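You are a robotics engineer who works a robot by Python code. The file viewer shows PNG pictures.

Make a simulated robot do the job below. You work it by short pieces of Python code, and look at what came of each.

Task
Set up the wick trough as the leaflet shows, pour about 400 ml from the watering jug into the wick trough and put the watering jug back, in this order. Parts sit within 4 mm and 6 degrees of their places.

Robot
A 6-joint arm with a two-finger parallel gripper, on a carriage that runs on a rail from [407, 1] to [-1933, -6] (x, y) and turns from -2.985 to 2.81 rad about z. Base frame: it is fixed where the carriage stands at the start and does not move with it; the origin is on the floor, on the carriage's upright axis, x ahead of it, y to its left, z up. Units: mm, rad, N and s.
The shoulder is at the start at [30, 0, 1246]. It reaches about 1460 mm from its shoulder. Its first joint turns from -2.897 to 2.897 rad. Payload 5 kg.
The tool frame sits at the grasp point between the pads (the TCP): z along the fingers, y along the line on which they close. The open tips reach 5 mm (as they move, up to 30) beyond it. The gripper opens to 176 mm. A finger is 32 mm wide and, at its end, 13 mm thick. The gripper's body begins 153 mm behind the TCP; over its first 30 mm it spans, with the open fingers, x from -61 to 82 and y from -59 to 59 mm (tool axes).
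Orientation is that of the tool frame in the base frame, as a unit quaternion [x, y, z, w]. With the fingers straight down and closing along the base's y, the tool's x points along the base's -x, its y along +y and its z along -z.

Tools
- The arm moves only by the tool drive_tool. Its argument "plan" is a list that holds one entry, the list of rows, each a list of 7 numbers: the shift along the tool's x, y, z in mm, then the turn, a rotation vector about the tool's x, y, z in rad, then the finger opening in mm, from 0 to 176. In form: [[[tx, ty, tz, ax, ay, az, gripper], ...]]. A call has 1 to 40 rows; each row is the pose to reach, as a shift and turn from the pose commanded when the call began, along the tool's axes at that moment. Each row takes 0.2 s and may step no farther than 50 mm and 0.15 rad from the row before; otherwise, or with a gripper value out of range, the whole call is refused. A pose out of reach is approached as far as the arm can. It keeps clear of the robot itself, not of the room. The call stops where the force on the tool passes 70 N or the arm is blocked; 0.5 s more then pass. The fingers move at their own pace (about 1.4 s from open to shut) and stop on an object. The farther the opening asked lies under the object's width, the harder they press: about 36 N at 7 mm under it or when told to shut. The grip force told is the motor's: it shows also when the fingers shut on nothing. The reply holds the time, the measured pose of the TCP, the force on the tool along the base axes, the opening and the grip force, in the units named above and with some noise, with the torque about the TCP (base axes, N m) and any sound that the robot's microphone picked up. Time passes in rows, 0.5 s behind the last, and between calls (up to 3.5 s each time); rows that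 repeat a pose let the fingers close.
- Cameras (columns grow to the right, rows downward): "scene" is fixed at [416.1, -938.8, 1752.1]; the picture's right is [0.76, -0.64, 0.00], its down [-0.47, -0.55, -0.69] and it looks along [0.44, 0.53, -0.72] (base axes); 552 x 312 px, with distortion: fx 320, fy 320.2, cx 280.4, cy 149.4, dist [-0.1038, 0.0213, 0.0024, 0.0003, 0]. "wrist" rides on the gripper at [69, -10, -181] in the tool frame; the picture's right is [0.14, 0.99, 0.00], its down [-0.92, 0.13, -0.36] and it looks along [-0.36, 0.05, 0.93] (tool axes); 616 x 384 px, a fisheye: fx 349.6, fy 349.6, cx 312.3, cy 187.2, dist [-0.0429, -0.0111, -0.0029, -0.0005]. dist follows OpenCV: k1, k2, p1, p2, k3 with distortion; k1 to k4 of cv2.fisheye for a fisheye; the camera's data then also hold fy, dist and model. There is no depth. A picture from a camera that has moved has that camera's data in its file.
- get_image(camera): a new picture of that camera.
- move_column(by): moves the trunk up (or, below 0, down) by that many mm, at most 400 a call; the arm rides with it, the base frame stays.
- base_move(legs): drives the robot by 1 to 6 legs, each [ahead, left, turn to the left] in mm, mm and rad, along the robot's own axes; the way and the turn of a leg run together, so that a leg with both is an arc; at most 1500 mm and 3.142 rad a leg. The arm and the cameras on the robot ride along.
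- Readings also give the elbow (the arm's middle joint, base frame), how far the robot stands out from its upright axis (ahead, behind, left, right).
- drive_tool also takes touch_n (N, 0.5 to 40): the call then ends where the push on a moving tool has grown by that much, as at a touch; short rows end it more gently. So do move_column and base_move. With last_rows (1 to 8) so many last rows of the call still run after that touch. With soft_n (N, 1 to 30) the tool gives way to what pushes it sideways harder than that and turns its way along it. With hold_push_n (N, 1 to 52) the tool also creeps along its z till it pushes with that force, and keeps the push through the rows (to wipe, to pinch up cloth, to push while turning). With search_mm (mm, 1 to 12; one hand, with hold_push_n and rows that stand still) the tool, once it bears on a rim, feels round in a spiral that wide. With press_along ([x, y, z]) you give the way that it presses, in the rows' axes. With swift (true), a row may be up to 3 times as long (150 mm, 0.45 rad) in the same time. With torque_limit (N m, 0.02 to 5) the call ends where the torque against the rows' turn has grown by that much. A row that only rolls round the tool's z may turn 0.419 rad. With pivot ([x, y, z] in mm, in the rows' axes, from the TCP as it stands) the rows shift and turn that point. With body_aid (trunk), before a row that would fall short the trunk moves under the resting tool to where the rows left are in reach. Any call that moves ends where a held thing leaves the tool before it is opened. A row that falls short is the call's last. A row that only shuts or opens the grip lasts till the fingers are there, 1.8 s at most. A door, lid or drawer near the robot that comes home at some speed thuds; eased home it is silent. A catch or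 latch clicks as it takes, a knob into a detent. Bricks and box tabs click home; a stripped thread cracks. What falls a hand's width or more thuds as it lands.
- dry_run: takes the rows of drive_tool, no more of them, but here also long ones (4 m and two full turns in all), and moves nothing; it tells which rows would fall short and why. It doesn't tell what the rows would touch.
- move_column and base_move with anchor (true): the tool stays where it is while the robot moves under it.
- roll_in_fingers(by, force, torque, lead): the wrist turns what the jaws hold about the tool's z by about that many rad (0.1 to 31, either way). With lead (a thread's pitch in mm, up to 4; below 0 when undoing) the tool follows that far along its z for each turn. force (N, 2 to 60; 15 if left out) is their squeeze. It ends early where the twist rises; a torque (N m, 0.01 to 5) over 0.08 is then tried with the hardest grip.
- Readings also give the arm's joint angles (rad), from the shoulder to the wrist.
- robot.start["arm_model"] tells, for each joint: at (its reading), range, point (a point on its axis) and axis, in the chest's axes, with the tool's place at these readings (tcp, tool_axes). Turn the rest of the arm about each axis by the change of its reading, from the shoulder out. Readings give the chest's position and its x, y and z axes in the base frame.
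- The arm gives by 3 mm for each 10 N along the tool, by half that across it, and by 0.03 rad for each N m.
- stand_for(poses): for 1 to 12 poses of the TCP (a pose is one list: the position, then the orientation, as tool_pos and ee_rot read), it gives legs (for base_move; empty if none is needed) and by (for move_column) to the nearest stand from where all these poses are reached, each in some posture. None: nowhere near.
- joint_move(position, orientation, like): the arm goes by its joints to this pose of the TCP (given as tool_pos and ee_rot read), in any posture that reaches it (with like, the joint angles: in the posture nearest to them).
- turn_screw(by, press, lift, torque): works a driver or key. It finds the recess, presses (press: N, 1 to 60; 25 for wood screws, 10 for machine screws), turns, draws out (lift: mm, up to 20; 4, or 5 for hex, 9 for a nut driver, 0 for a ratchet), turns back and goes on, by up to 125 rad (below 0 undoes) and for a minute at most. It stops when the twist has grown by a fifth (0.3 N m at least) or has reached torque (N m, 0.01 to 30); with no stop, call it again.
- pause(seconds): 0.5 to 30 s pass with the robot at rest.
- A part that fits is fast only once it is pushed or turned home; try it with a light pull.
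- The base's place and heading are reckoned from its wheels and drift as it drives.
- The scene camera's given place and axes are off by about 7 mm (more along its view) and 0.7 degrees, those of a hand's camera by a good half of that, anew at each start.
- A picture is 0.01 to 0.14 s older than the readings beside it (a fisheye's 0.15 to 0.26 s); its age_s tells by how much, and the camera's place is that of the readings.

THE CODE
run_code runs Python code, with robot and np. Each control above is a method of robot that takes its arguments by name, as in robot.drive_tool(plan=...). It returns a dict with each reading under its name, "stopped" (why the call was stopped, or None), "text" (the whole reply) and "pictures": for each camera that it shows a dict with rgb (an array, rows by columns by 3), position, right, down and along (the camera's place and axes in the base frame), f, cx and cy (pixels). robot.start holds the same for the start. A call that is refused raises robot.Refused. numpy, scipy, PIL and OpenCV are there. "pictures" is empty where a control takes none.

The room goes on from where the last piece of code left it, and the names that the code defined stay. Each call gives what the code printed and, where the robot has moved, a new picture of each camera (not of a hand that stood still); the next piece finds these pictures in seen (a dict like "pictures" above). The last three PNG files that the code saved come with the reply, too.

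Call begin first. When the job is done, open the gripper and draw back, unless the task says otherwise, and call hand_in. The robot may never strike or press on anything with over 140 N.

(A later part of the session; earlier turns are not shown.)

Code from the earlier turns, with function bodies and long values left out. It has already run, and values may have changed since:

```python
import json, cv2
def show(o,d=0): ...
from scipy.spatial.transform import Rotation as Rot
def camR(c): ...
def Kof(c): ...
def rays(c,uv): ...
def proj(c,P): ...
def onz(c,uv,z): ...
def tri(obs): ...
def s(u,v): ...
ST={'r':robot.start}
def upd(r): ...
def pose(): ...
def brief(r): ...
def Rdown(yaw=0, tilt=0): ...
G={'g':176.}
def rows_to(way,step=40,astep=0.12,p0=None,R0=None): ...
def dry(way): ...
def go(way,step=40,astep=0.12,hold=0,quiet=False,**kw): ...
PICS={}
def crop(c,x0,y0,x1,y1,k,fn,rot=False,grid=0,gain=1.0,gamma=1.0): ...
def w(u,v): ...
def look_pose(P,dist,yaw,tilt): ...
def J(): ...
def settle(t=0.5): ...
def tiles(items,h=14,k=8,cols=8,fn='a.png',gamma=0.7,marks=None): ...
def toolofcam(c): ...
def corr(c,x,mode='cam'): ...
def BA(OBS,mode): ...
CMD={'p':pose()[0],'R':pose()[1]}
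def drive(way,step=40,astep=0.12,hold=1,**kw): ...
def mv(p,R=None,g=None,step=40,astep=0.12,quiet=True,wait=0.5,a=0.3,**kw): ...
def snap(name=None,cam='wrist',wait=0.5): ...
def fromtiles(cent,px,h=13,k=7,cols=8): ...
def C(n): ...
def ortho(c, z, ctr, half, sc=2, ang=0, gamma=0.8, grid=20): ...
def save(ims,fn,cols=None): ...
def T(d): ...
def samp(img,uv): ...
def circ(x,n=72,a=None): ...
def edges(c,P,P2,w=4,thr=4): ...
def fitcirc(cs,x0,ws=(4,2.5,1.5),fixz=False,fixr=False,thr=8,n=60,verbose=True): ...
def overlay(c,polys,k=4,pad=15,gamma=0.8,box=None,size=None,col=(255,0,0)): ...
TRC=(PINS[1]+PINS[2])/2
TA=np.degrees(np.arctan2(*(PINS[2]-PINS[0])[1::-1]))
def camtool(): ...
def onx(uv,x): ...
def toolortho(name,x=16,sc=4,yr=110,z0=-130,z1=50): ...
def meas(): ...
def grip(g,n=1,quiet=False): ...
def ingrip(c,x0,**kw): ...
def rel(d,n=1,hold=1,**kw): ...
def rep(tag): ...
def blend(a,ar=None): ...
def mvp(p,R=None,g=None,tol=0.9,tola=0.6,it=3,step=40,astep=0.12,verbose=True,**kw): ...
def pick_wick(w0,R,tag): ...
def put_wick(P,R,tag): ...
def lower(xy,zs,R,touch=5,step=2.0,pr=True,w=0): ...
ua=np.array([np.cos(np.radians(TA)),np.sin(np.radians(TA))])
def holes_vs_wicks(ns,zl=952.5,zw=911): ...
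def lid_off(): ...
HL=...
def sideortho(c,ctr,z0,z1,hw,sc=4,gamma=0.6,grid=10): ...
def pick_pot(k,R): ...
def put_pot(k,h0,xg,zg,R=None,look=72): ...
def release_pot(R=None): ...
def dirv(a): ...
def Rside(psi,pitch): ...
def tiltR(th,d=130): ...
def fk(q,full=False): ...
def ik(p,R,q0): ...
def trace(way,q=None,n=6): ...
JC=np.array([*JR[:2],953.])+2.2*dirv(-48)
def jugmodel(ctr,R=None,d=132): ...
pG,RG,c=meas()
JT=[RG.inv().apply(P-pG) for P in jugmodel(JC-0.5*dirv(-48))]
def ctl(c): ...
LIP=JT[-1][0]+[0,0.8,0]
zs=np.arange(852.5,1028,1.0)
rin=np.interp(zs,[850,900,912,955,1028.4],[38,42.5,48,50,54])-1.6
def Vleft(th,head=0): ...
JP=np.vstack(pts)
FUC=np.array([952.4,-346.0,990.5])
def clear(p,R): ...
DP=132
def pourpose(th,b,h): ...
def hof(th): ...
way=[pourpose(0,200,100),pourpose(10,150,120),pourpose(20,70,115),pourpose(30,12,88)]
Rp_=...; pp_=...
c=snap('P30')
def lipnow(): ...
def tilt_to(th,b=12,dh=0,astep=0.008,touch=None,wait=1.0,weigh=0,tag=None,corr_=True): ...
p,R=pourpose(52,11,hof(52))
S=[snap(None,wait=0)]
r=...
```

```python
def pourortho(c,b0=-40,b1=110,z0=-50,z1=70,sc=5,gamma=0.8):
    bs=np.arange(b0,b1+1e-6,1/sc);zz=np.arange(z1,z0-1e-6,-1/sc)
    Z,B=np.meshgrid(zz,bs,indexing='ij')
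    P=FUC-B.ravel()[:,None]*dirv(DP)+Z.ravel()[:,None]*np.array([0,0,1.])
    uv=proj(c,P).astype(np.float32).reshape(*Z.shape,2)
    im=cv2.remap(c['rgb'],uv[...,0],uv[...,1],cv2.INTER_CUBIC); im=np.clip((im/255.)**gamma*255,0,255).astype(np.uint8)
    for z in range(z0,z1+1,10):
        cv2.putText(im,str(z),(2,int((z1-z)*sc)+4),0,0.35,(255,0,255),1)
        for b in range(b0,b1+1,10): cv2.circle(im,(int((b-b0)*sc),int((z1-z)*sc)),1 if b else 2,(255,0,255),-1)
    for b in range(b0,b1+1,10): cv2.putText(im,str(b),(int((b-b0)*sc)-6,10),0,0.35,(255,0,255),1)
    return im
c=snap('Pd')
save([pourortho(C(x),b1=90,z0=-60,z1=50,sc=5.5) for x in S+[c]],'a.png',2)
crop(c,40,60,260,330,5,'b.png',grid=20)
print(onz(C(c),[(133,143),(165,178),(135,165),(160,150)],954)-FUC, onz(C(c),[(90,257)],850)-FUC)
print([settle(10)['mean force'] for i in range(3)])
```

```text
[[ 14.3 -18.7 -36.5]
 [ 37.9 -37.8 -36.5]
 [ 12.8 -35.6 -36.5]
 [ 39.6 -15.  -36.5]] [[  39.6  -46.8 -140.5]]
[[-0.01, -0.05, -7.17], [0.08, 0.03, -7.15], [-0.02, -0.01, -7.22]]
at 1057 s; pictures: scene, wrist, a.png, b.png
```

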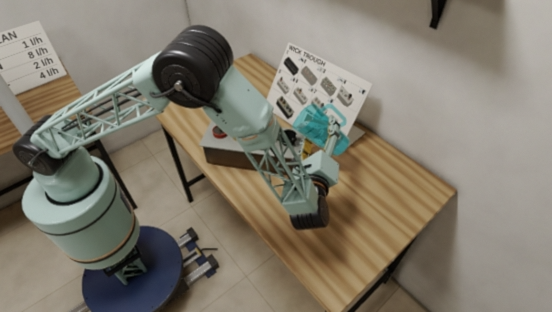

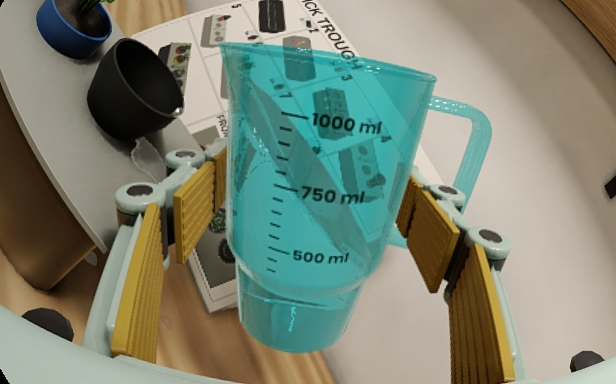

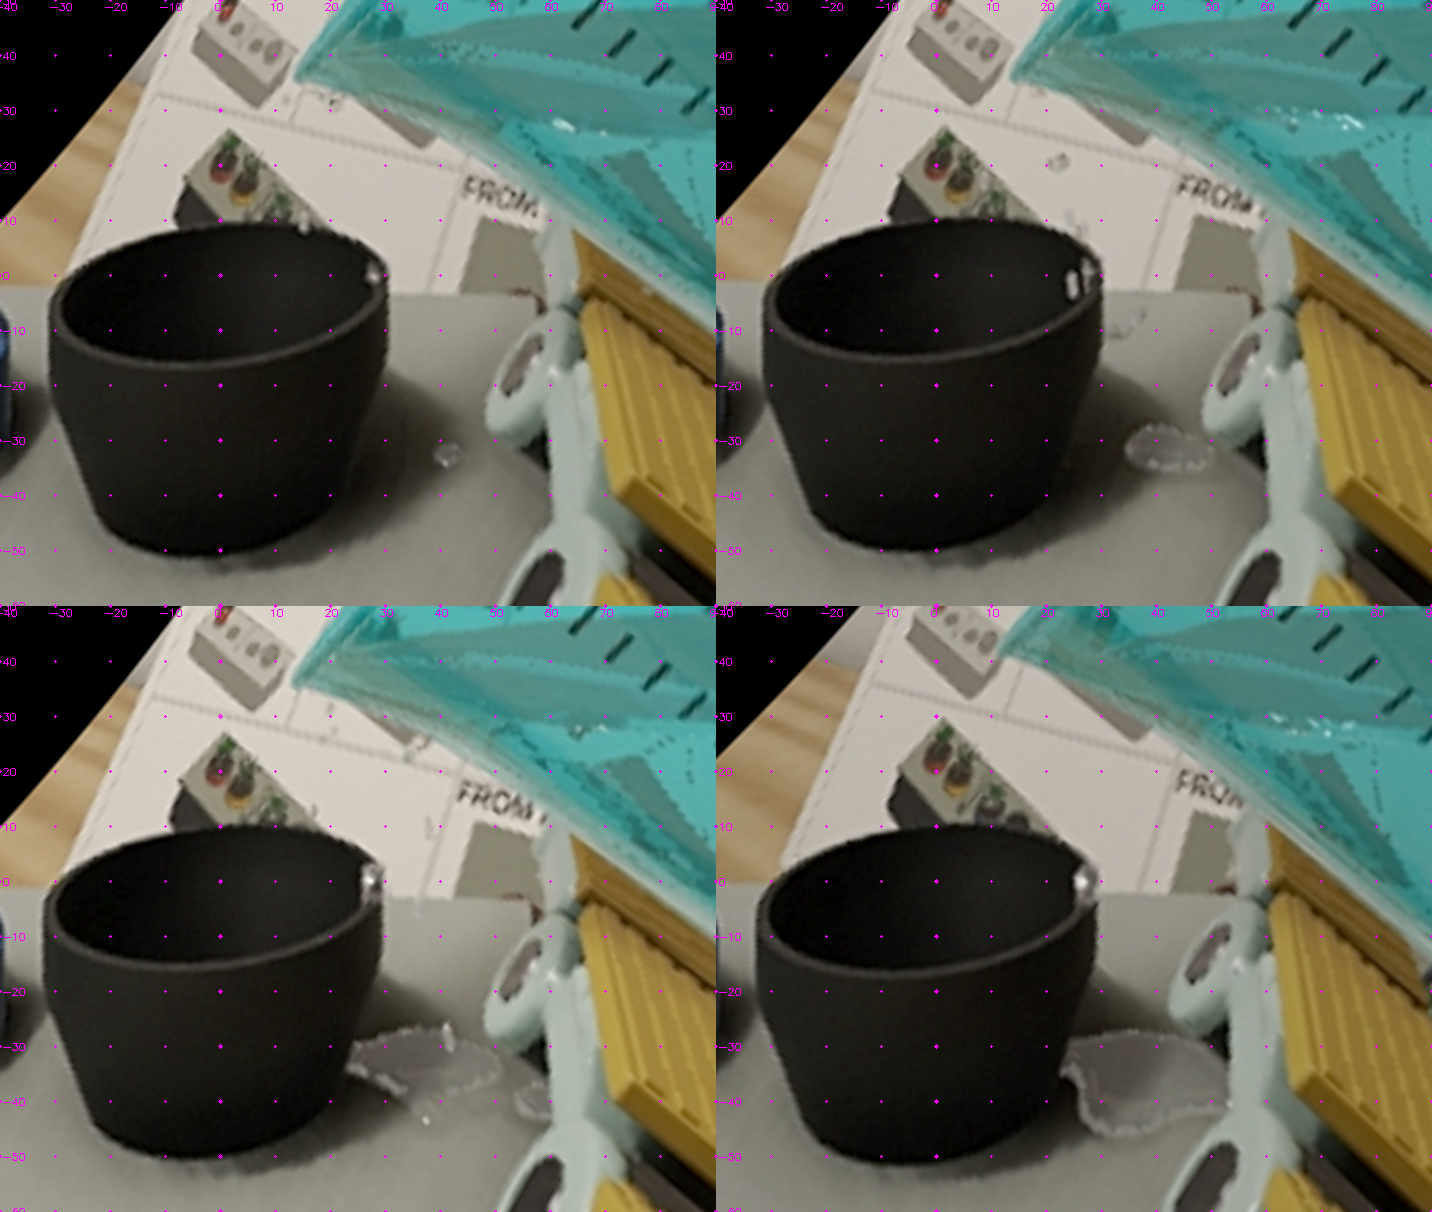

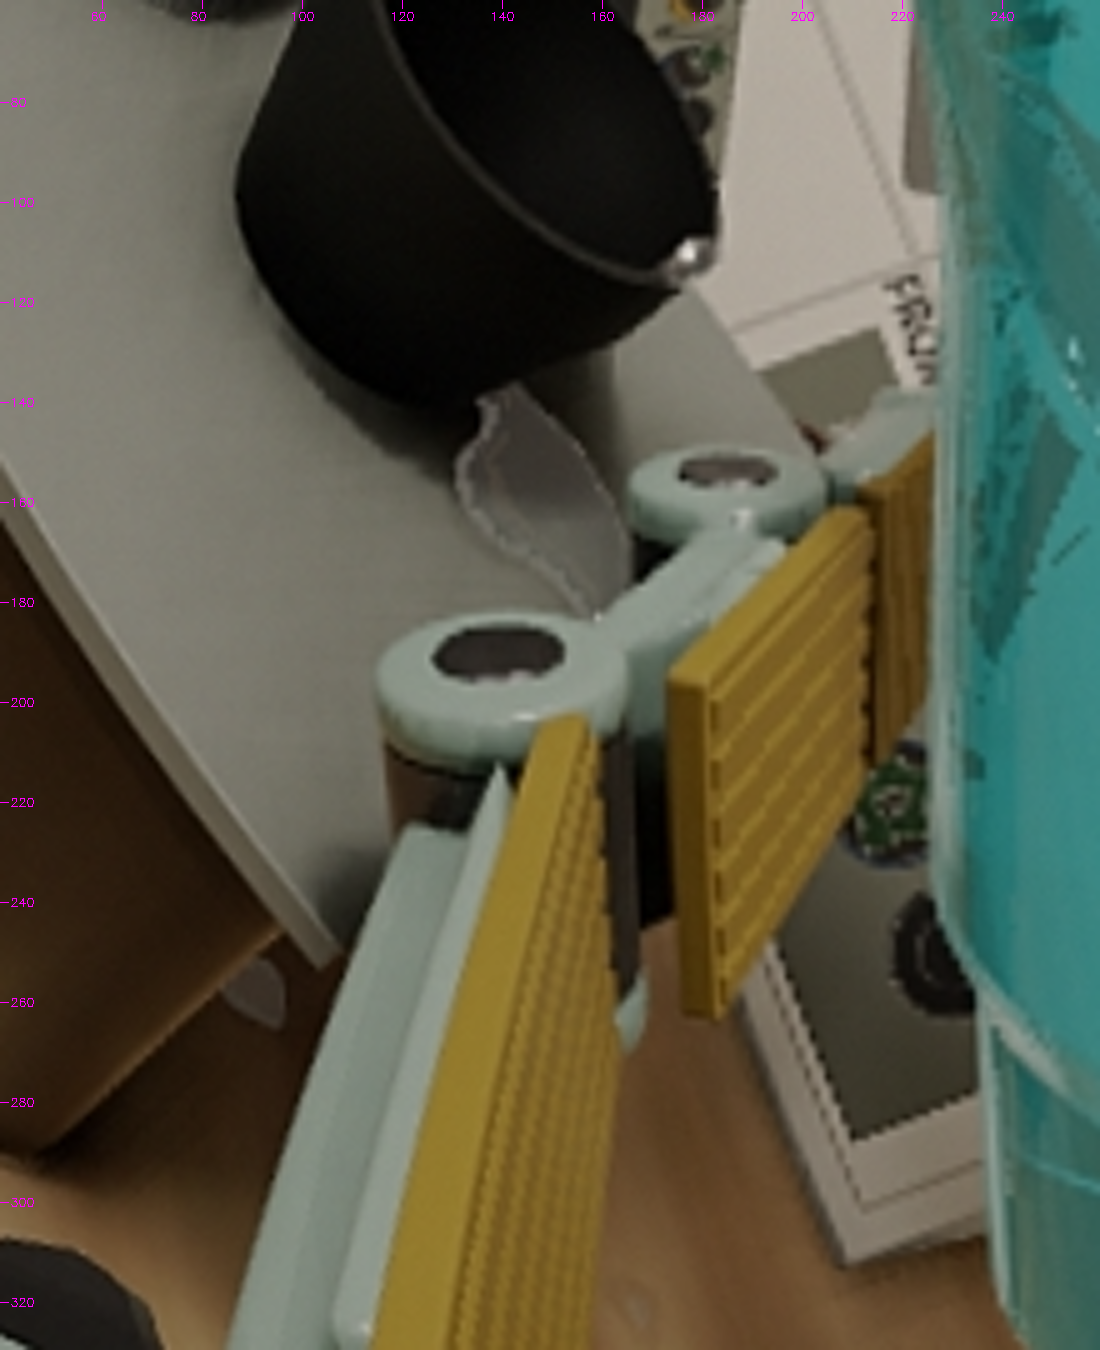

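```python
def minh(th,b,cl=5.5):
    for h in range(4,200):
        if clear(*pourpose(th,b,h)).min()>=cl: return h
for th in (48,50,52,54,56,58,60,62,64,66,68,70,72):
    print(th,[minh(th,b) for b in (-15,-10,-5,0,5,10,15)], round(Vleft(th)),round(Vleft(th,3)),round(Vleft(th,8)))
# waterline overlay to calibrate the head at the trial
def waterline(c,V):
    p1,R1=toolofcam(c);p2,R2=c['tool'];pm=(p1+p2)/2;Rmm=Rot.concatenate([R1,R2]).mean()
    up=(Rmm*RG.inv()).apply([0,0,1]); th=np.degrees(np.arctan2(up@dirv(DP),up[2]))
    from scipy.optimize import brentq
    H=brentq(lambda H:Vleft(th,H)-V,-60,40); t=np.radians(th); out=[]
    for a in np.linspace(0,2*np.pi,70):
        z=1000
        for i in range(20):
            r_=np.interp(z,zs,rin); z=1028+(H+(r_*np.cos(a)-61)*np.sin(t))/np.cos(t)
        P=np.array([*JC[:2],0])+r_*np.cos(a)*dirv(132)+r_*np.sin(a)*dirv(42)+[0,0,z]
        out.append(RG.inv().apply(P-pG)+[0,0.3,0])
    print('th',round(th,1),'head',round(H,1))
    return np.array(out)
save([overlay(ctl(x),[waterline(x,644)],box=(200,30,420,290),k=3,gamma=1) for x in (PICS['P30'],S[1])],'a.png')
```

```text
48 [66, 62, 57, 53, 45, 39, 36] 653 686 744
50 [62, 59, 55, 43, 41, 37, 31] 618 652 711
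52 [60, 55, 52, 41, 35, 33, 29] 582 617 677
54 [57, 53, 50, 37, 33, 28, 26] 544 580 641
56 [54, 51, 36, 32, 30, 26, 21] 504 540 603
58 [51, 49, 33, 29, 25, 23, 20] 461 499 563
60 [50, 46, 27, 26, 23, 19, 18] 415 454 520
62 [48, 28, 25, 22, 20, 17, 15] 366 406 474
64 [45, 23, 23, 19, 17, 15, 11] 315 355 424
66 [43, 21, 19, 17, 13, 13, 10] 266 304 372
68 [40, 18, 15, 14, 11, 10, 8] 218 254 320
70 [16, 15, 13, 11, 10, 7, 7] 172 206 270
72 [13, 12, 10, 8, 7, 7, 7] 130 162 221
th 30.0 head -28.2
th 52.0 head 5.3
at 1057 s; pictures: a.png
```

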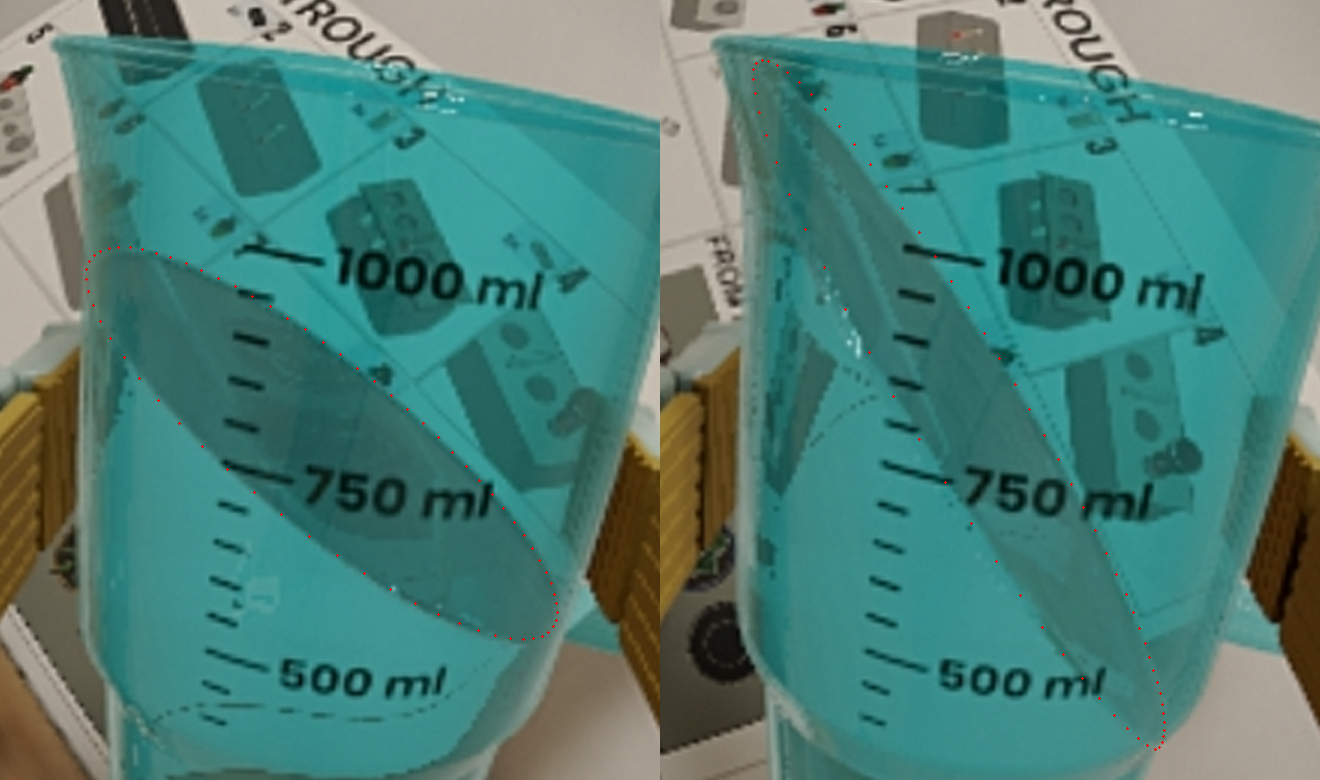

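```python
def rowsof(seq):
    return [(*pourpose(*s_),G['g']) for s_ in seq]
def runseq(seq,hold=0):
    # one row (0.2 s) per entry
    way=rowsof(seq); rows=rows_to(way,49,0.149,CMD['p'],CMD['R']); assert len(rows)==len(seq)
    r=upd(robot.drive_tool(plan=[rows+[rows[-1]]*hold]))
    CMD['p'],CMD['R']=way[-1][0],way[-1][1]
    return r
def checkseq(seq):
    a=np.array(seq,float); f=np.linspace(0,len(a)-1,5*len(a))
    aa=np.c_[[np.interp(f,range(len(a)),a[:,k]) for k in range(3)]].T
    return np.array([clear(*pourpose(*x)) for x in aa]).min(0)
def state(r):
    p=np.array(r['tool_pos']);R=Rot.from_quat(r['ee_rot']);L=p+R.apply(LIP)-FUC
    up=(R*RG.inv()).apply([0,0,1]); th=np.degrees(np.arctan2(up@dirv(DP),up[2]))
    return 't %.1f th %.1f b %.1f lat %.1f h %.1f F %s stop %s'%(r['clock'],th,-L@dirv(DP),L@dirv(DP-90),L[2],r['contact_force'],r['stopped'])
up_=[(51.5,1,43),(54.5,2.5,36),(56.5,4,31)]; dn_=[(53,2,39),(49.5,0,50),(47,0,56)]
print(checkseq([(48.4,11,41),(48.5,6,50),(48.5,0,54)]),checkseq([(48.5,0,54)]+up_+dn_))
mv(*pourpose(48.5,6,50),step=2,a=0.5); mvp(*pourpose(48.5,0,54),step=2,it=3,tol=1.2); print(np.round(lipnow(),1))
r1=runseq(up_); A=[snap(None,wait=0),snap(None,wait=0)]
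r2=runseq(dn_); A.append(snap(None,wait=0))
print(state(r1));print(state(r2))
settle(2); A.append(snap(None,wait=0)); print([settle(10)['mean force'] for i in range(2)])
save([pourortho(C(x),b1=90,z0=-60,z1=50,sc=5.5) for x in A],'a.png',2)
```

```text
[36.7 27.3  8.4  6.9] [36.4 20.6  7.   5.9]
  mvp [1012.1 -422.2 1042.3] err [1.  0.7 0.2] [0.01, -0.05, -0.06] its 3
[48.5  0.2  1.3 54.2]
t 1064.8 th 56.2 b 5.3 lat 0.9 h 31.4 F [0.2, 0.2, -7.7] stop None
t 1066.1 th 47.2 b 0.1 lat -0.4 h 55.0 F [-0.5, -0.7, -6.3] stop None
[[0.01, 0.05, -6.77], [-0.02, -0.04, -6.88]]
at 1089 s; pictures: scene, wrist, a.png
```

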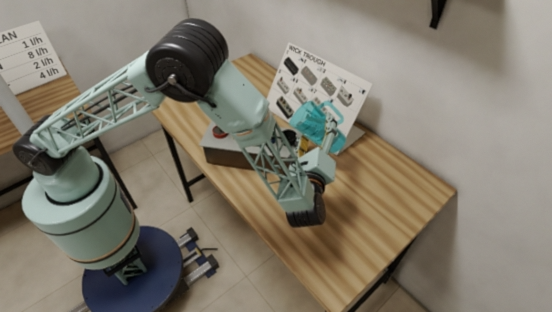

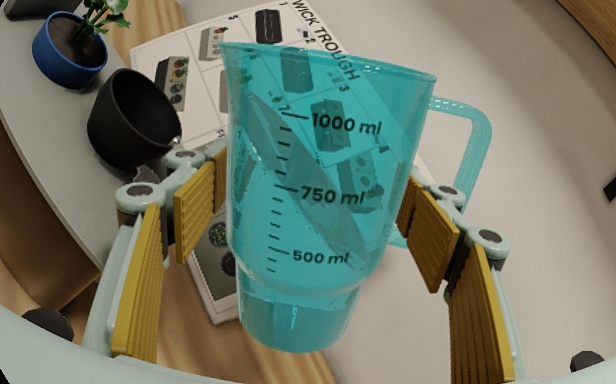

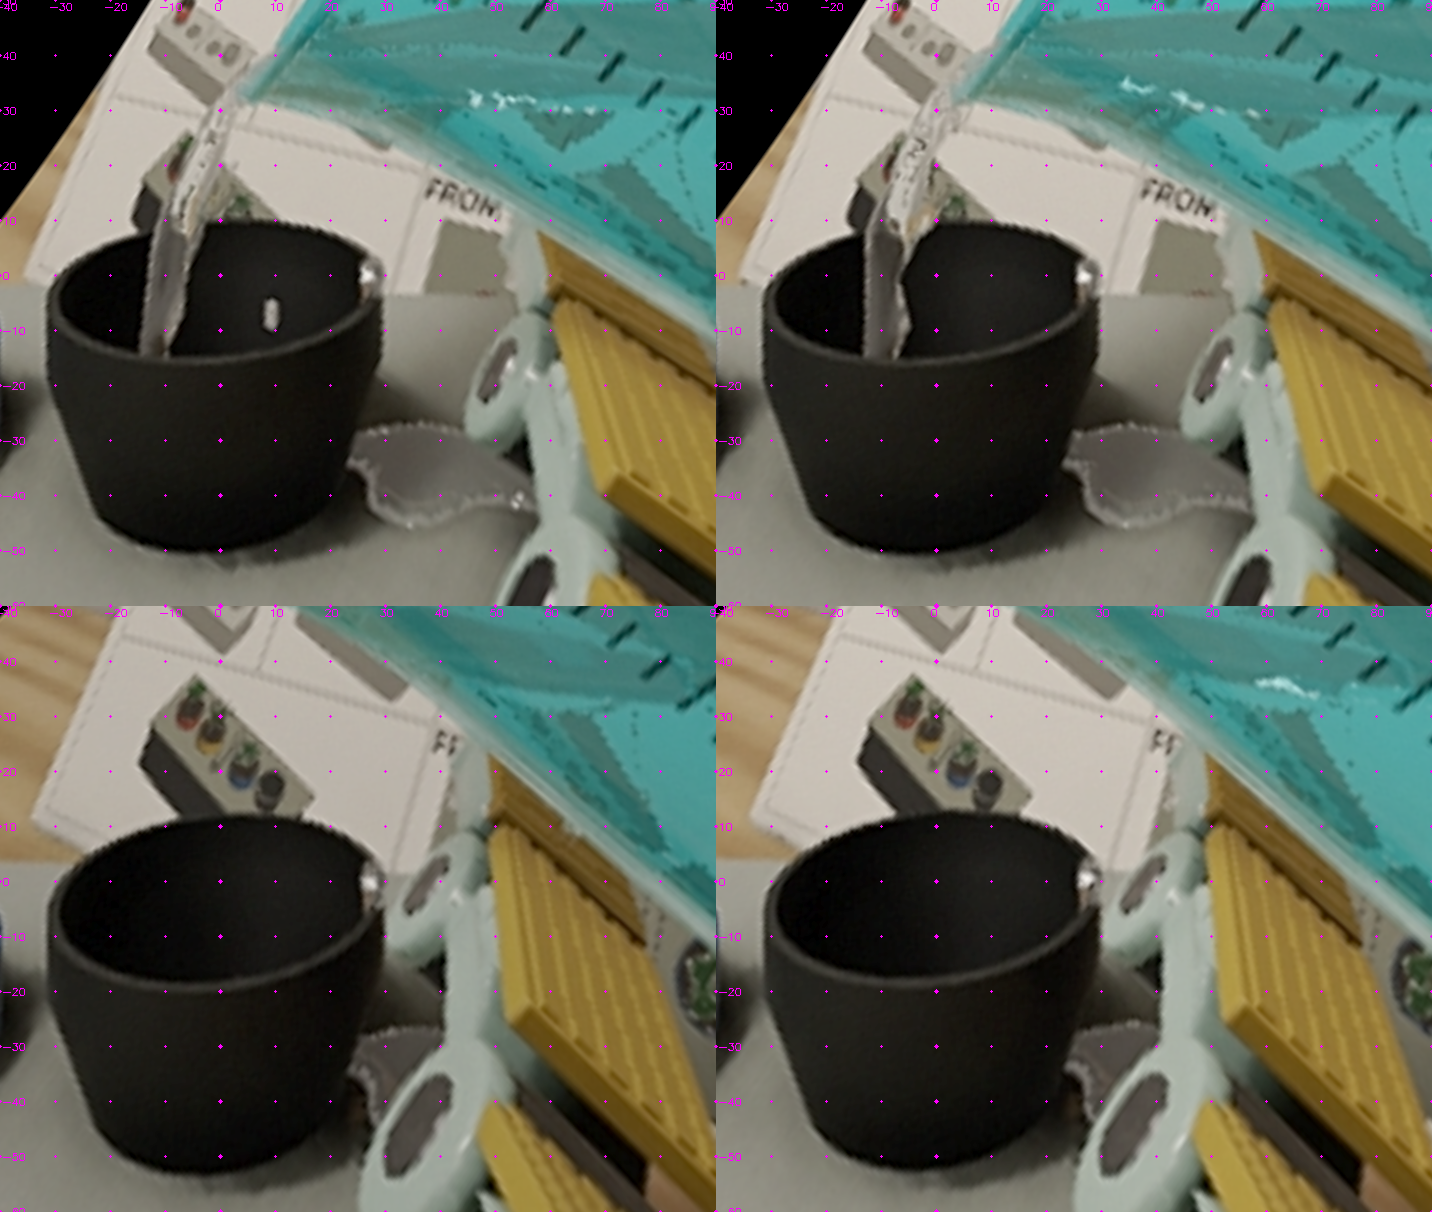

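```python
from scipy.optimize import brentq
def head(th,V): return brentq(lambda H:Vleft(th,H)-V,-80,60)
def sim(ths,th0,V,k=1.0,H0=4.3,dth=0,tail=1.0):
    tt=np.arange(len(ths)+1)*0.2; aim=np.r_[th0,ths]+dth; th=aim[0]; dt=0.02; V0=V; Qs=[]
    for t in np.arange(0,tt[-1]+tail,dt):
        th+=(np.interp(t-0.12,tt,aim)-th)*dt/0.13
        Q=k*max(head(th,V)-H0,0)**2; V-=Q*dt; Qs.append(Q)
    return V0-V,np.array(Qs)
t2=[51.5,54.5,56.3,56.3,56.3,56.3,54.8,51.2,48.2,47]
for k in (0.8,1.0,1.2,1.5): 
    o,Q=sim(t2,48.5,642,k); print(k,round(o,1),Q.max().round(0))
KQ=1.15
Vnow=644-38
def plan_pour(V,Q,n,k=KQ,H0=4.3):
    H=H0+np.sqrt(Q/k)
    return [brentq(lambda th:Vleft(th,H)-(V-Q*0.2*i),40,89) for i in range(n)]
ths=plan_pour(Vnow-4,44,34)
th_s=brentq(lambda th:Vleft(th,0.5)-Vnow,40,80); print('start',th_s)
ths=[th_s+(ths[0]-th_s)*0.42,th_s+(ths[0]-th_s)*0.8]+ths+[ths[-1]-3.5,ths[-1]-7.5,ths[-1]-10]
o,Q=sim(ths,th_s,Vnow,KQ); print(np.round(ths,1),o,Q[::10].round(0))
thg=np.arange(48,76,1.); hg=np.array([max(minh(t,1,7),14) for t in thg],float); print(hg)
hg=np.maximum(hg,np.convolve(np.r_[hg[0],hg,hg[-1]],[1/3]*3,'valid'))
def h1(th): return float(np.interp(th,thg,hg))
seq=[(t,1,h1(t)) for t in ths]; print(len(seq),checkseq([(th_s,1,h1(th_s))]+seq))
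```

```text
0.8 25.2 31.0
1.0 29.3 38.0
1.2 32.8 43.0
1.5 37.4 51.0
start 50.983187390579914
[53.8 56.3 57.7 58.1 58.6 59.  59.4 59.8 60.2 60.6 61.  61.4 61.8 62.2 62.5 62.9 63.3 63.6 64.  64.3 64.6 65.  65.3 65.7 66.  66.3 66.7 67.  67.3
 67.7 68.  68.3 68.7 69.  69.4 69.7 66.2 62.2 59.7] 295.65786600224897 [ 0.  0.  0. 15. 34. 41. 42. 43. 43. 43. 43. 43. 44. 44. 44. 44. 44. 44. 44. 44. 44. 44. 44. 44. 44. 44. 44. 44. 44. 44. 44. 44. 44. 44. 44. 44. 44.
 32.  0.  0.  0.  0.  0.  0.]
[54. 53. 44. 43. 42. 40. 38. 35. 33. 32. 31. 29. 27. 26. 23. 21. 20. 19. 18. 17. 16. 14. 14. 14. 14. 14. 14. 14.]
39 [35.4 12.   7.   7.9]
at 1089 s; pictures: none, as the robot has not moved
```

```python
mv(*pourpose(49.5,1,53),step=2,astep=0.01,a=0.5)
mvp(*pourpose(th_s,1,h1(th_s)+1),step=2,astep=0.01,it=3,tol=1.2); print(np.round(lipnow(),1)); settle(1)
r1=runseq(seq); print(state(r1)); B=[snap(None,wait=0)]
settle(2); print(np.round(lipnow(),1)); Wm=[settle(10)['mean force'] for i in range(3)]; print(Wm,'out',(7.19+np.mean([w_[2] for w_ in Wm]))/9.81*1000)
B.append(snap(None,wait=0))
save([pourortho(C(x),b1=90,z0=-60,z1=50,sc=5.5) for x in B],'a.png',2)
```

```text
mvp [1012.8 -422.9 1036.5] err [ 0.2 -0.3  0. ] [0.12, -0.21, 0.17] its 1
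[51.   1.3 -0.4 44. ]
t 1105.7 th 59.5 b 2.3 lat 1.2 h 29.0 F [-0.2, -0.1, -3.3] stop None
[59.7  2.8  0.8 28.5]
[[0.06, 0.01, -4.21], [-0.06, -0.06, -4.13], [0.01, 0.02, -4.1]] out 310.2276588515121
at 1138 s; pictures: scene, wrist, a.png
```

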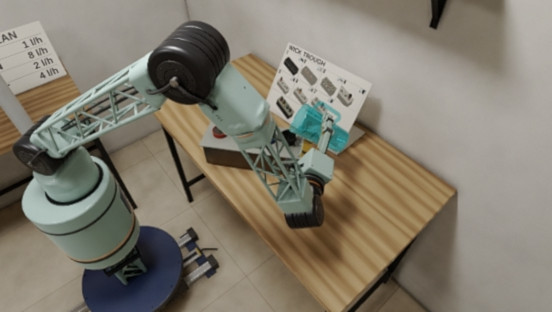

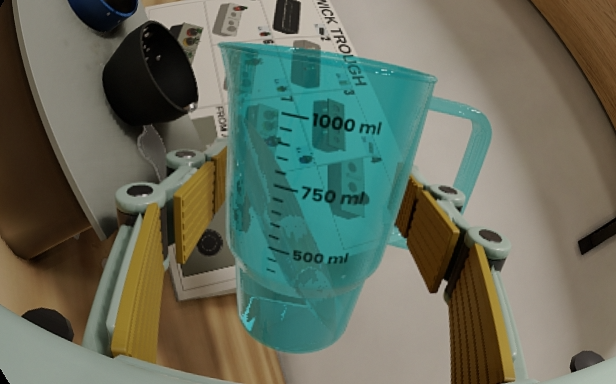

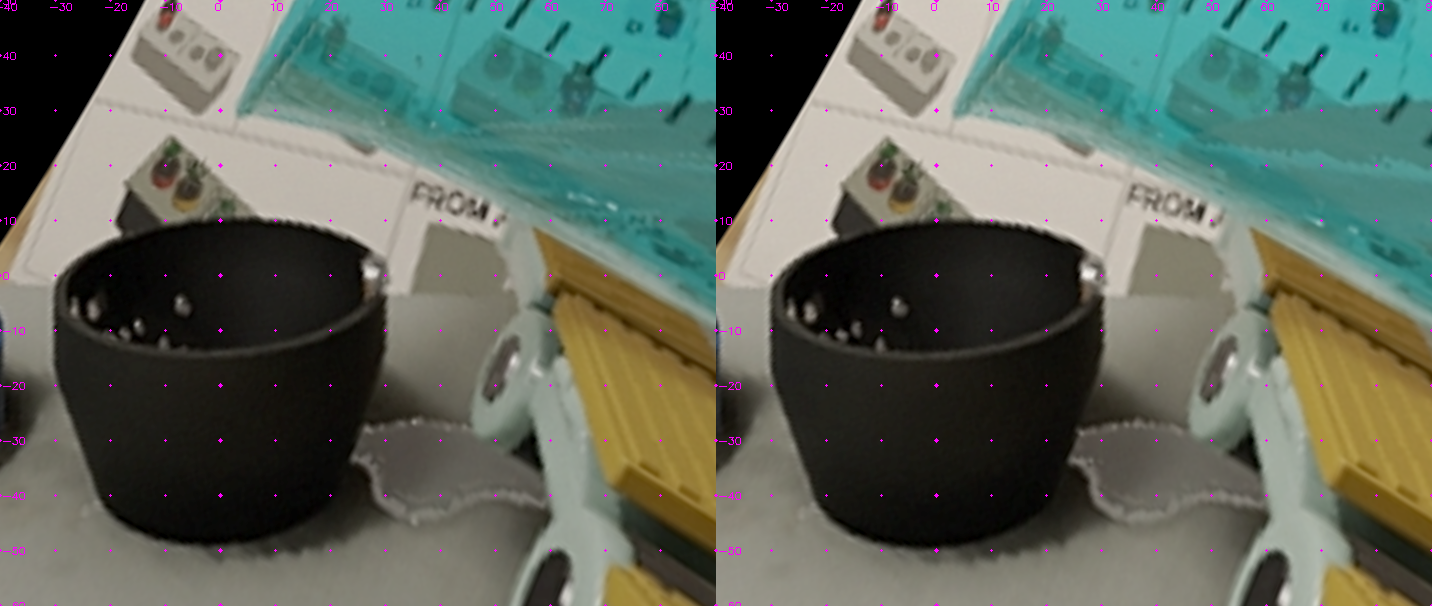

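```python
c=B[1]
save([overlay(ctl(c),[waterline(c,V)],box=(210,70,380,360),k=3,gamma=1) for V in (304,334,364)],'a.png')
def crest(th):
    t=np.radians(th); return max((z-1028)*np.cos(t)-(r_-61)*np.sin(t) for z,r_ in [(1028,61),(1024,58.2),(1020,56),(1015,54.2),(1010,53),(1000,51.3)])
def sim2(ths,th0,V,k,H0,g,tail=1.0):
    tt=np.arange(len(ths)+1)*0.2; aim=np.r_[th0,ths]; th=aim[0]; dt=0.02; V0=V; Qs=[]
    for t in np.arange(0,tt[-1]+tail,dt):
        th+=(np.interp(t-0.12,tt,aim)-th)*dt/0.13
        Q=k*max(head(th,V)-H0-g*crest(th),0)**2; V-=Q*dt; Qs.append(Q)
    return V0-V,np.array(Qs)
print([(t,round(crest(t),1)) for t in (56,60,65,70,74)])
for g in (0.5,1,1.5,2): print(g,sim2(ths,th_s,606,1.4,4.3,g)[0])
```

```text
th 59.7 head -9.7
th 59.7 head -7.1
th 59.7 head -4.6
[(56, np.float64(0.1)), (60, np.float64(0.4)), (65, np.float64(1.2)), (70, np.float64(2.0)), (74, np.float64(3.0))]
0.5 291.7402031931797
1 279.7730603078418
1.5 267.7592801941669
2 255.71587060915635
at 1138 s; pictures: a.png
```

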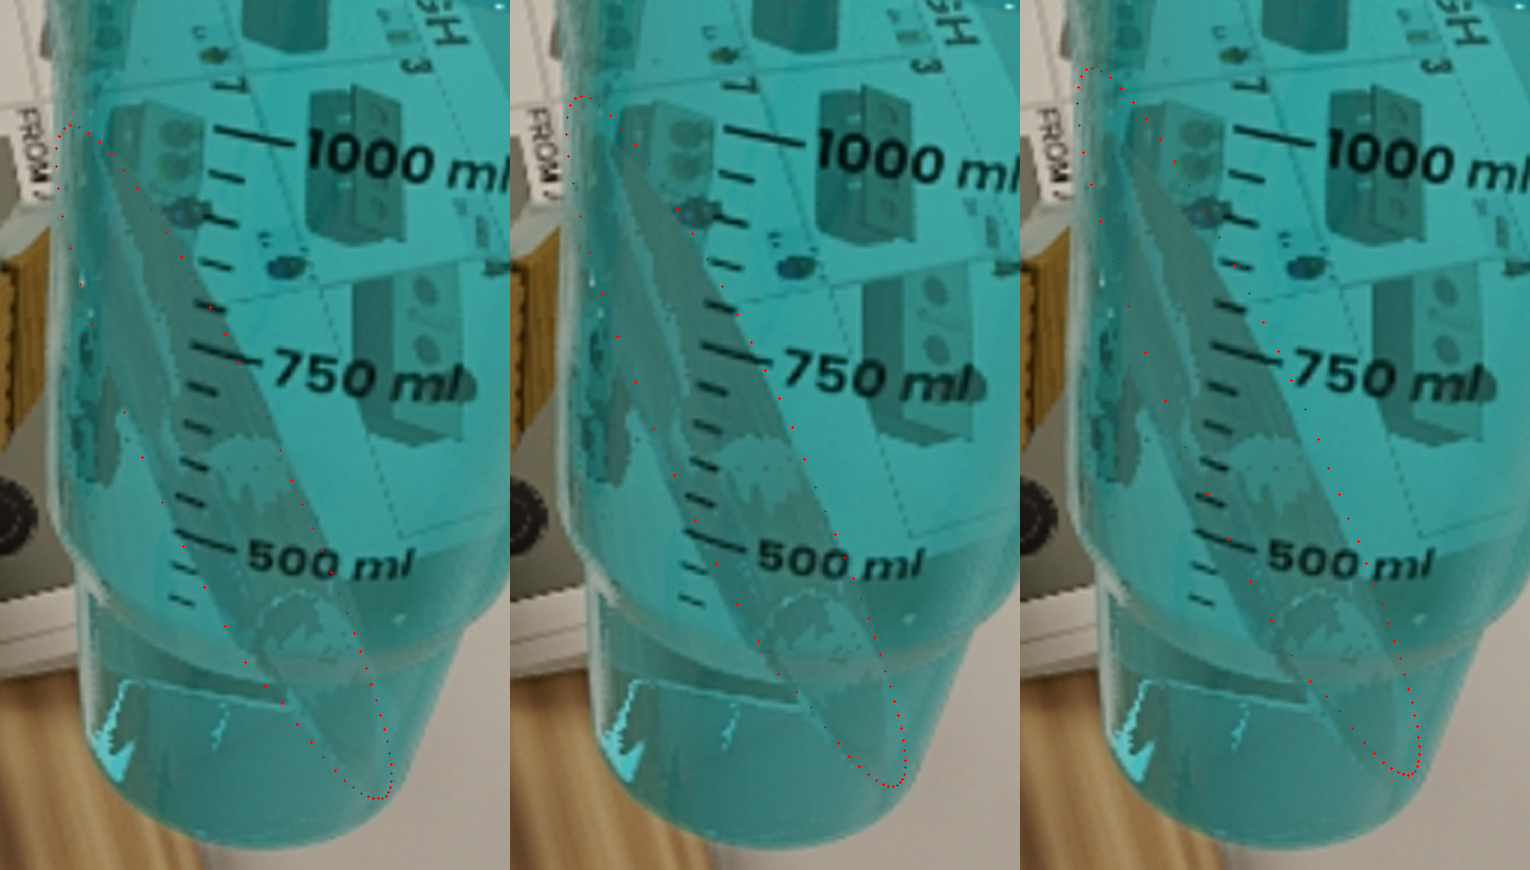

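```python
Vn=334; g_=1.3
def plan2(V,Q,n): return [brentq(lambda th:Vleft(th,4.3+g_*crest(th)+np.sqrt(Q/1.4))-(V-Q*0.2*i),40,89) for i in range(n)]
th_s2=brentq(lambda th:Vleft(th,0.5)-Vn,40,80)
best=None
for n in (9,10,11,12):
    t_=plan2(Vn-4,40,n); t_=[th_s2+(t_[0]-th_s2)*0.45,th_s2+(t_[0]-th_s2)*0.85]+t_+[t_[-1]-3.5,t_[-1]-7.5,t_[-1]-10.5]
    o,Q=sim2(t_,th_s2,Vn,1.4,4.3,g_); print(n,round(o,1),Q.max().round(0))
    if best is None or abs(o-87)<abs(best[0]-87): best=(o,t_)
ths2=best[1]; print(th_s2,np.round(ths2,1))
seq2=[(t,2,h1(t)) for t in ths2]; print(checkseq([(th_s2,2,h1(th_s2))]+seq2))
mvp(*pourpose(th_s2,2,h1(th_s2)+0.5),step=2,astep=0.01,it=3,tol=1.2); print(np.round(lipnow(),1)); settle(1)
r1=runseq(seq2); print(state(r1))
settle(2); print(np.round(lipnow(),1)); Wm=[settle(10)['mean force'] for i in range(3)]; print(Wm,'out',(7.19+np.mean([w_[2] for w_ in Wm]))/9.81*1000)
c=snap('Pend',wait=0)
save([pourortho(C(c),b1=90,z0=-60,z1=50,sc=5.5)],'a.png')
```

```text
9 69.7 40.0
10 77.6 40.0
11 85.6 40.0
12 93.6 40.0
63.519378217071974 [66.4 69.  69.9 70.3 70.7 71.1 71.5 71.9 72.2 72.6 73.  73.4 73.8 70.3 66.3 63.3]
[35.8 12.1  7.2 17.4]
  mvp [1011.6 -421.6 1034.5] err [-0.5 -0.8 -0.2] [0.05, 0.03, -0.12] its 1
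[63.5  2.3 -0.7 21. ]
t 1145.0 th 63.3 b 1.3 lat 0.7 h 22.5 F [0.1, 0.6, -2.2] stop None
[63.5  2.4 -0.6 21.4]
[[0.03, 0.04, -3.17], [0.03, 0.01, -3.18], [0.01, 0.01, -3.2]] out 408.4267753992525
at 1177 s; pictures: scene, wrist, a.png
```

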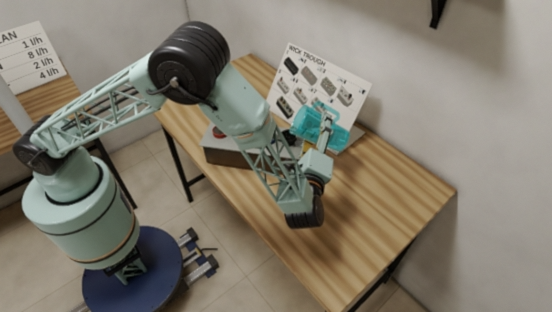

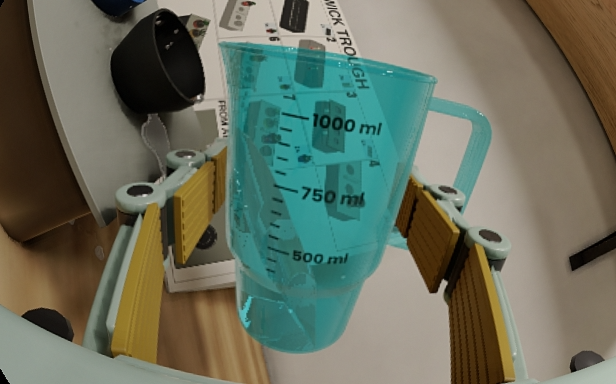

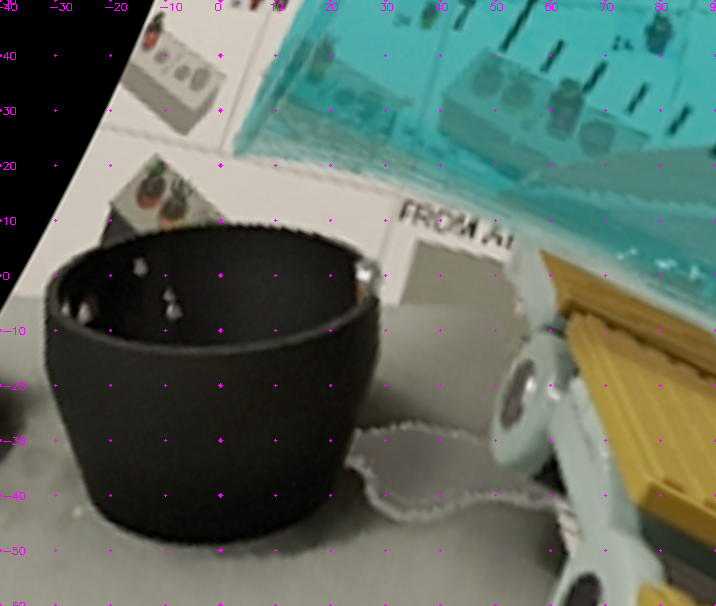

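```python
back=[pourpose(56,6,36),pourpose(48,12,50),pourpose(40,14,66),pourpose(30,16,90),pourpose(20,70,115),pourpose(10,150,120),pourpose(0,200,100),(pG+[0,0,20],RG)]
pp_,Rp_=CMD['p'],CMD['R']
for p,R in back:
    cl=np.array([clear(pp_+(p-pp_)*f,Rp_*Rot.from_rotvec((Rp_.inv()*R).as_rotvec()*f)) for f in np.linspace(0,1,8)]).min(0); pp_,Rp_=p,R
    assert cl.min()>6,(p,cl)
for p,R in back:
    r=mv(p,R,step=6,astep=0.03,a=0.5); assert not r['stopped']
mvp(pG+[0,0,12],RG,step=3,it=2)
settle(2); Wm=[settle(10)['mean force'] for i in range(3)]; print(Wm,'out',(7.20+np.mean([w_[2] for w_ in Wm]))/9.81*1000)
c=snap('Jup')
save([overlay(ctl(c),JT,box=(190,20,500,384),k=2.6,gamma=1)],'a.png')
```

```text
mvp [1086.6 -571.3  966.6] err [-1.3  1.   0.1] [-0.07, -0.11, 0.2] its 2
[[0.01, -0.12, -3.17], [-0.04, 0.0, -3.18], [-0.03, 0.08, -3.16]] out 410.8053007135576
at 1232 s; pictures: scene, wrist, a.png
```

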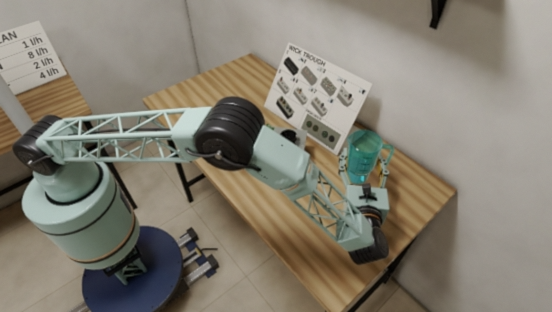

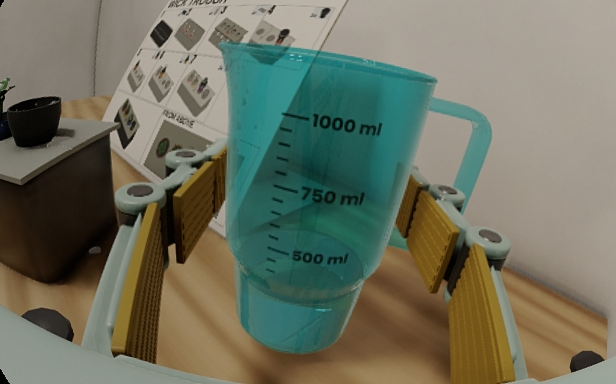

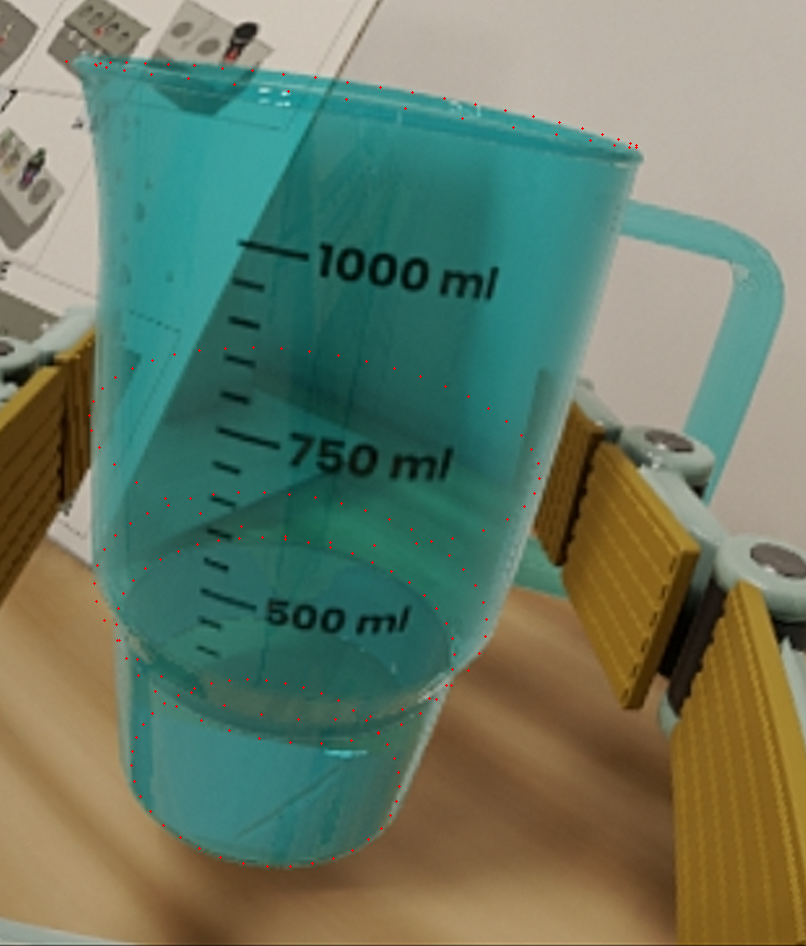

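```python
r=lower(pG[:2],[960,957,954.5,952.5,950.5],RG,touch=4,step=1,w=3.2)
print(settle(2)['mean force'])
grip(106,quiet=True); grip(118)
p0=meas()[0]; p0[2]=954
for d in (10,22,36,55):
    r=mvp(p0-d*dirv(42),RG,118,step=3,it=1,touch_n=2.5)
    if r['stopped']: break
c=snap('Jback')
save([overlay(C(c),jugmodel(JC),box=(160,10,500,340),k=2.6,gamma=1)],'a.png')
```

```text
z 960 pos [1087.2 -572.4  961. ] F [-0.29, -0.16, -3.33] T [0.02, 0.01, -0.03] stop False
  z 957 pos [1085.8 -571.9  956.9] F [0.38, 0.14, -2.83] T [0.0, 0.03, -0.01] stop False
  z 954.5 pos [1087.1 -571.3  955.2] F [0.0, -0.16, -2.82] T [0.0, -0.03, 0.0] stop False
t 1240.2 pos [1085.5, -571.2, 955.0] q [0.674, 0.262, 0.645, -0.246] F [-0.4, -0.1, -0.3] T [-0.03, -0.06, 0.01] open 101.3 g 35.3 stop stopped in row 4: the force on the tool changed by as much as was asked; the commanded pose now lies on the row's line, as far along as the tool got
   > joints allow a turn about the tool's z of: [2.269, -3.665]
   > stopped in row 4: the force on the tool changed by as much as was asked; the commanded pose now lies on the row's line, as far along as the tool got
  z 952.5 pos [1085.8 -571.8  954.7] F [-0.39, 0.3, -0.32] T [-0.03, -0.07, 0.02] stop True
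[-0.27, 0.34, -0.28]
t 1246.0 pos [1085.5, -571.2, 955.0] q [0.675, 0.262, 0.645, -0.246] F [0.3, 0.4, -0.6] T [-0.01, -0.01, -0.02] open 118.4 g 0.2 stop None
   > mean force: [-0.01, -0.06, -0.18]
  mvp [1078.4 -578.5  954. ] err [ 2.4 -0.1  1.4] [0.04, 0.24, 0.05] its 1
  mvp [1069.5 -586.5  954. ] err [-2.4 -1.2 -2.9] [0.11, 0.2, 0.11] its 1
  mvp [1059.  -595.9  954. ] err [-0.9  0.5  2.3] [0.08, 0.16, 0.1] its 1
  mvp [1044.9 -608.6  954. ] err [ 0.4  0.8 -2.2] [0.08, 0.17, 0.12] its 1
at 1254 s; pictures: scene, wrist, a.png
```

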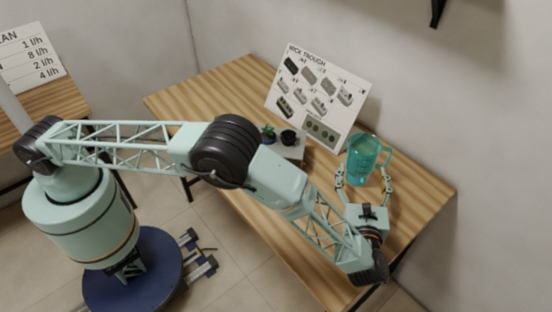

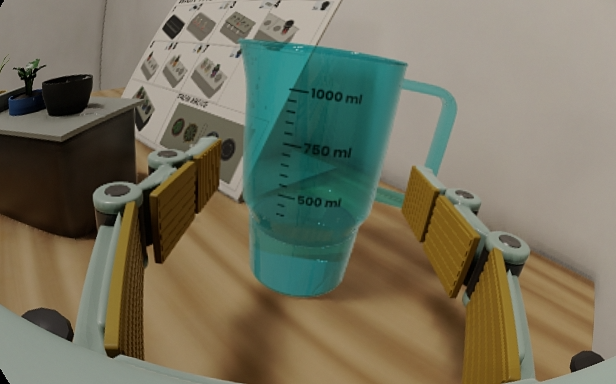

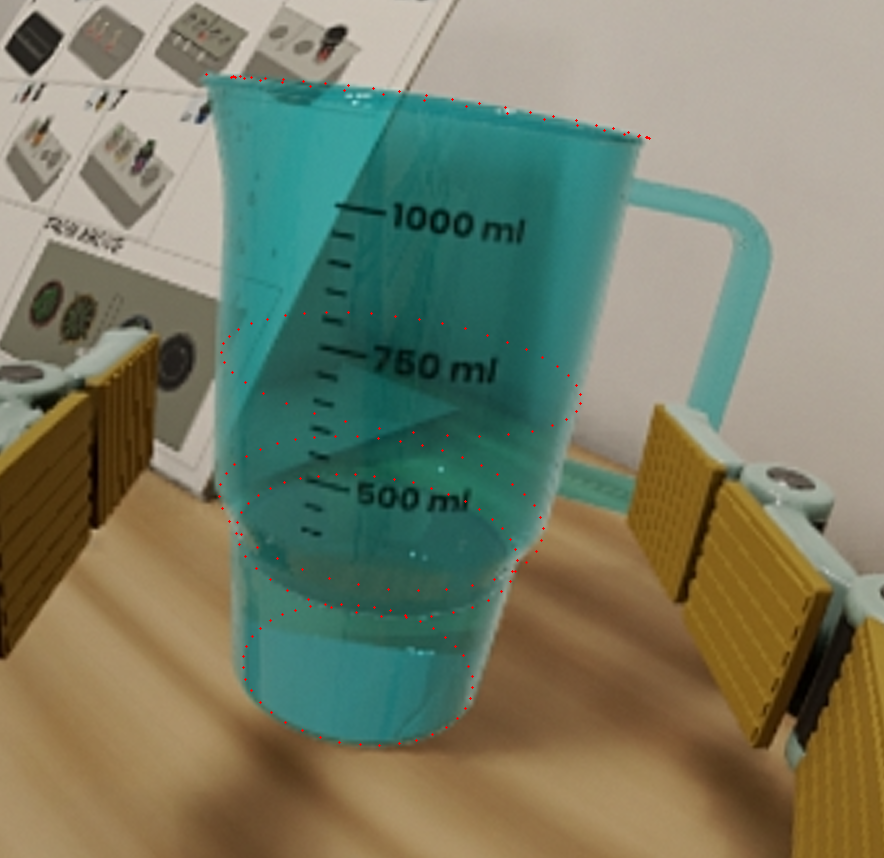

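```python
mv(np.array([*JC[:2],975])-170*dirv(42),RG,150,step=15)
mv((900,-650,1090),Rdown(-138,-40),176,astep=0.08)
mv((850,-600,1150),Rdown(-138,0),astep=0.1); mv((850,-500,1170),Rdown(-50,0)); mv((850,-400,1170),Rdown(39.4,0))
p,R=look_pose((*TRC[:2]+ua*30,970),430,39.4,-15); mv(p,R,176); snap('Z0')
p,R=look_pose((*TRC[:2]+ua*30,970),420,-50.6,-15); mv(p,R,176); snap('Z1')
cs=[C('Z0'),C('Z1')]
print('funnel',fitcirc(cs,[*FUC,29.3],ws=(2,1.5),fixz=True,verbose=False)[:2]-FUC[:2])
for k,n in enumerate(['red','yel','blue']): print(n,fitcirc(cs,[*HL[k,:2],973,28],ws=(2,1.5),fixz=True,verbose=False)[:2]-HL[k,:2])
save([ortho(C('Z0'),973,TRC,(110,240),2.8,TA+90,grid=0)],'a.png')
mv((700,-500,1280),Rdown(0),176)
```

```text
at [ 965.  -678.2  977.1] err [0.2 2.  2.1] [-0.3 -0.1  0.1] J [1.129, 1.227, 0.0, 1.1, 1.333, 1.745, 0.782]
  at [ 876.6 -297.7 1208. ] err [-4.  -1.3  3.6] [ 0.1  0.  -0.1] J [0.361, 0.342, 0.0, 1.698, -0.236, 1.244, -0.951]
funnel [-0.9  0.4]
red [-0.1  2.2]
yel [-0.2  1.5]
blue [0.2 1.4]
  at [ 697.  -500.3 1279.2] err [-3.  -0.3 -0.8] [ 0.2  0.2 -0.1] J [0.888, 0.227, 0.0, 1.688, 0.002, 1.23, -0.883]
at 1279 s; pictures: scene, wrist, a.png
```

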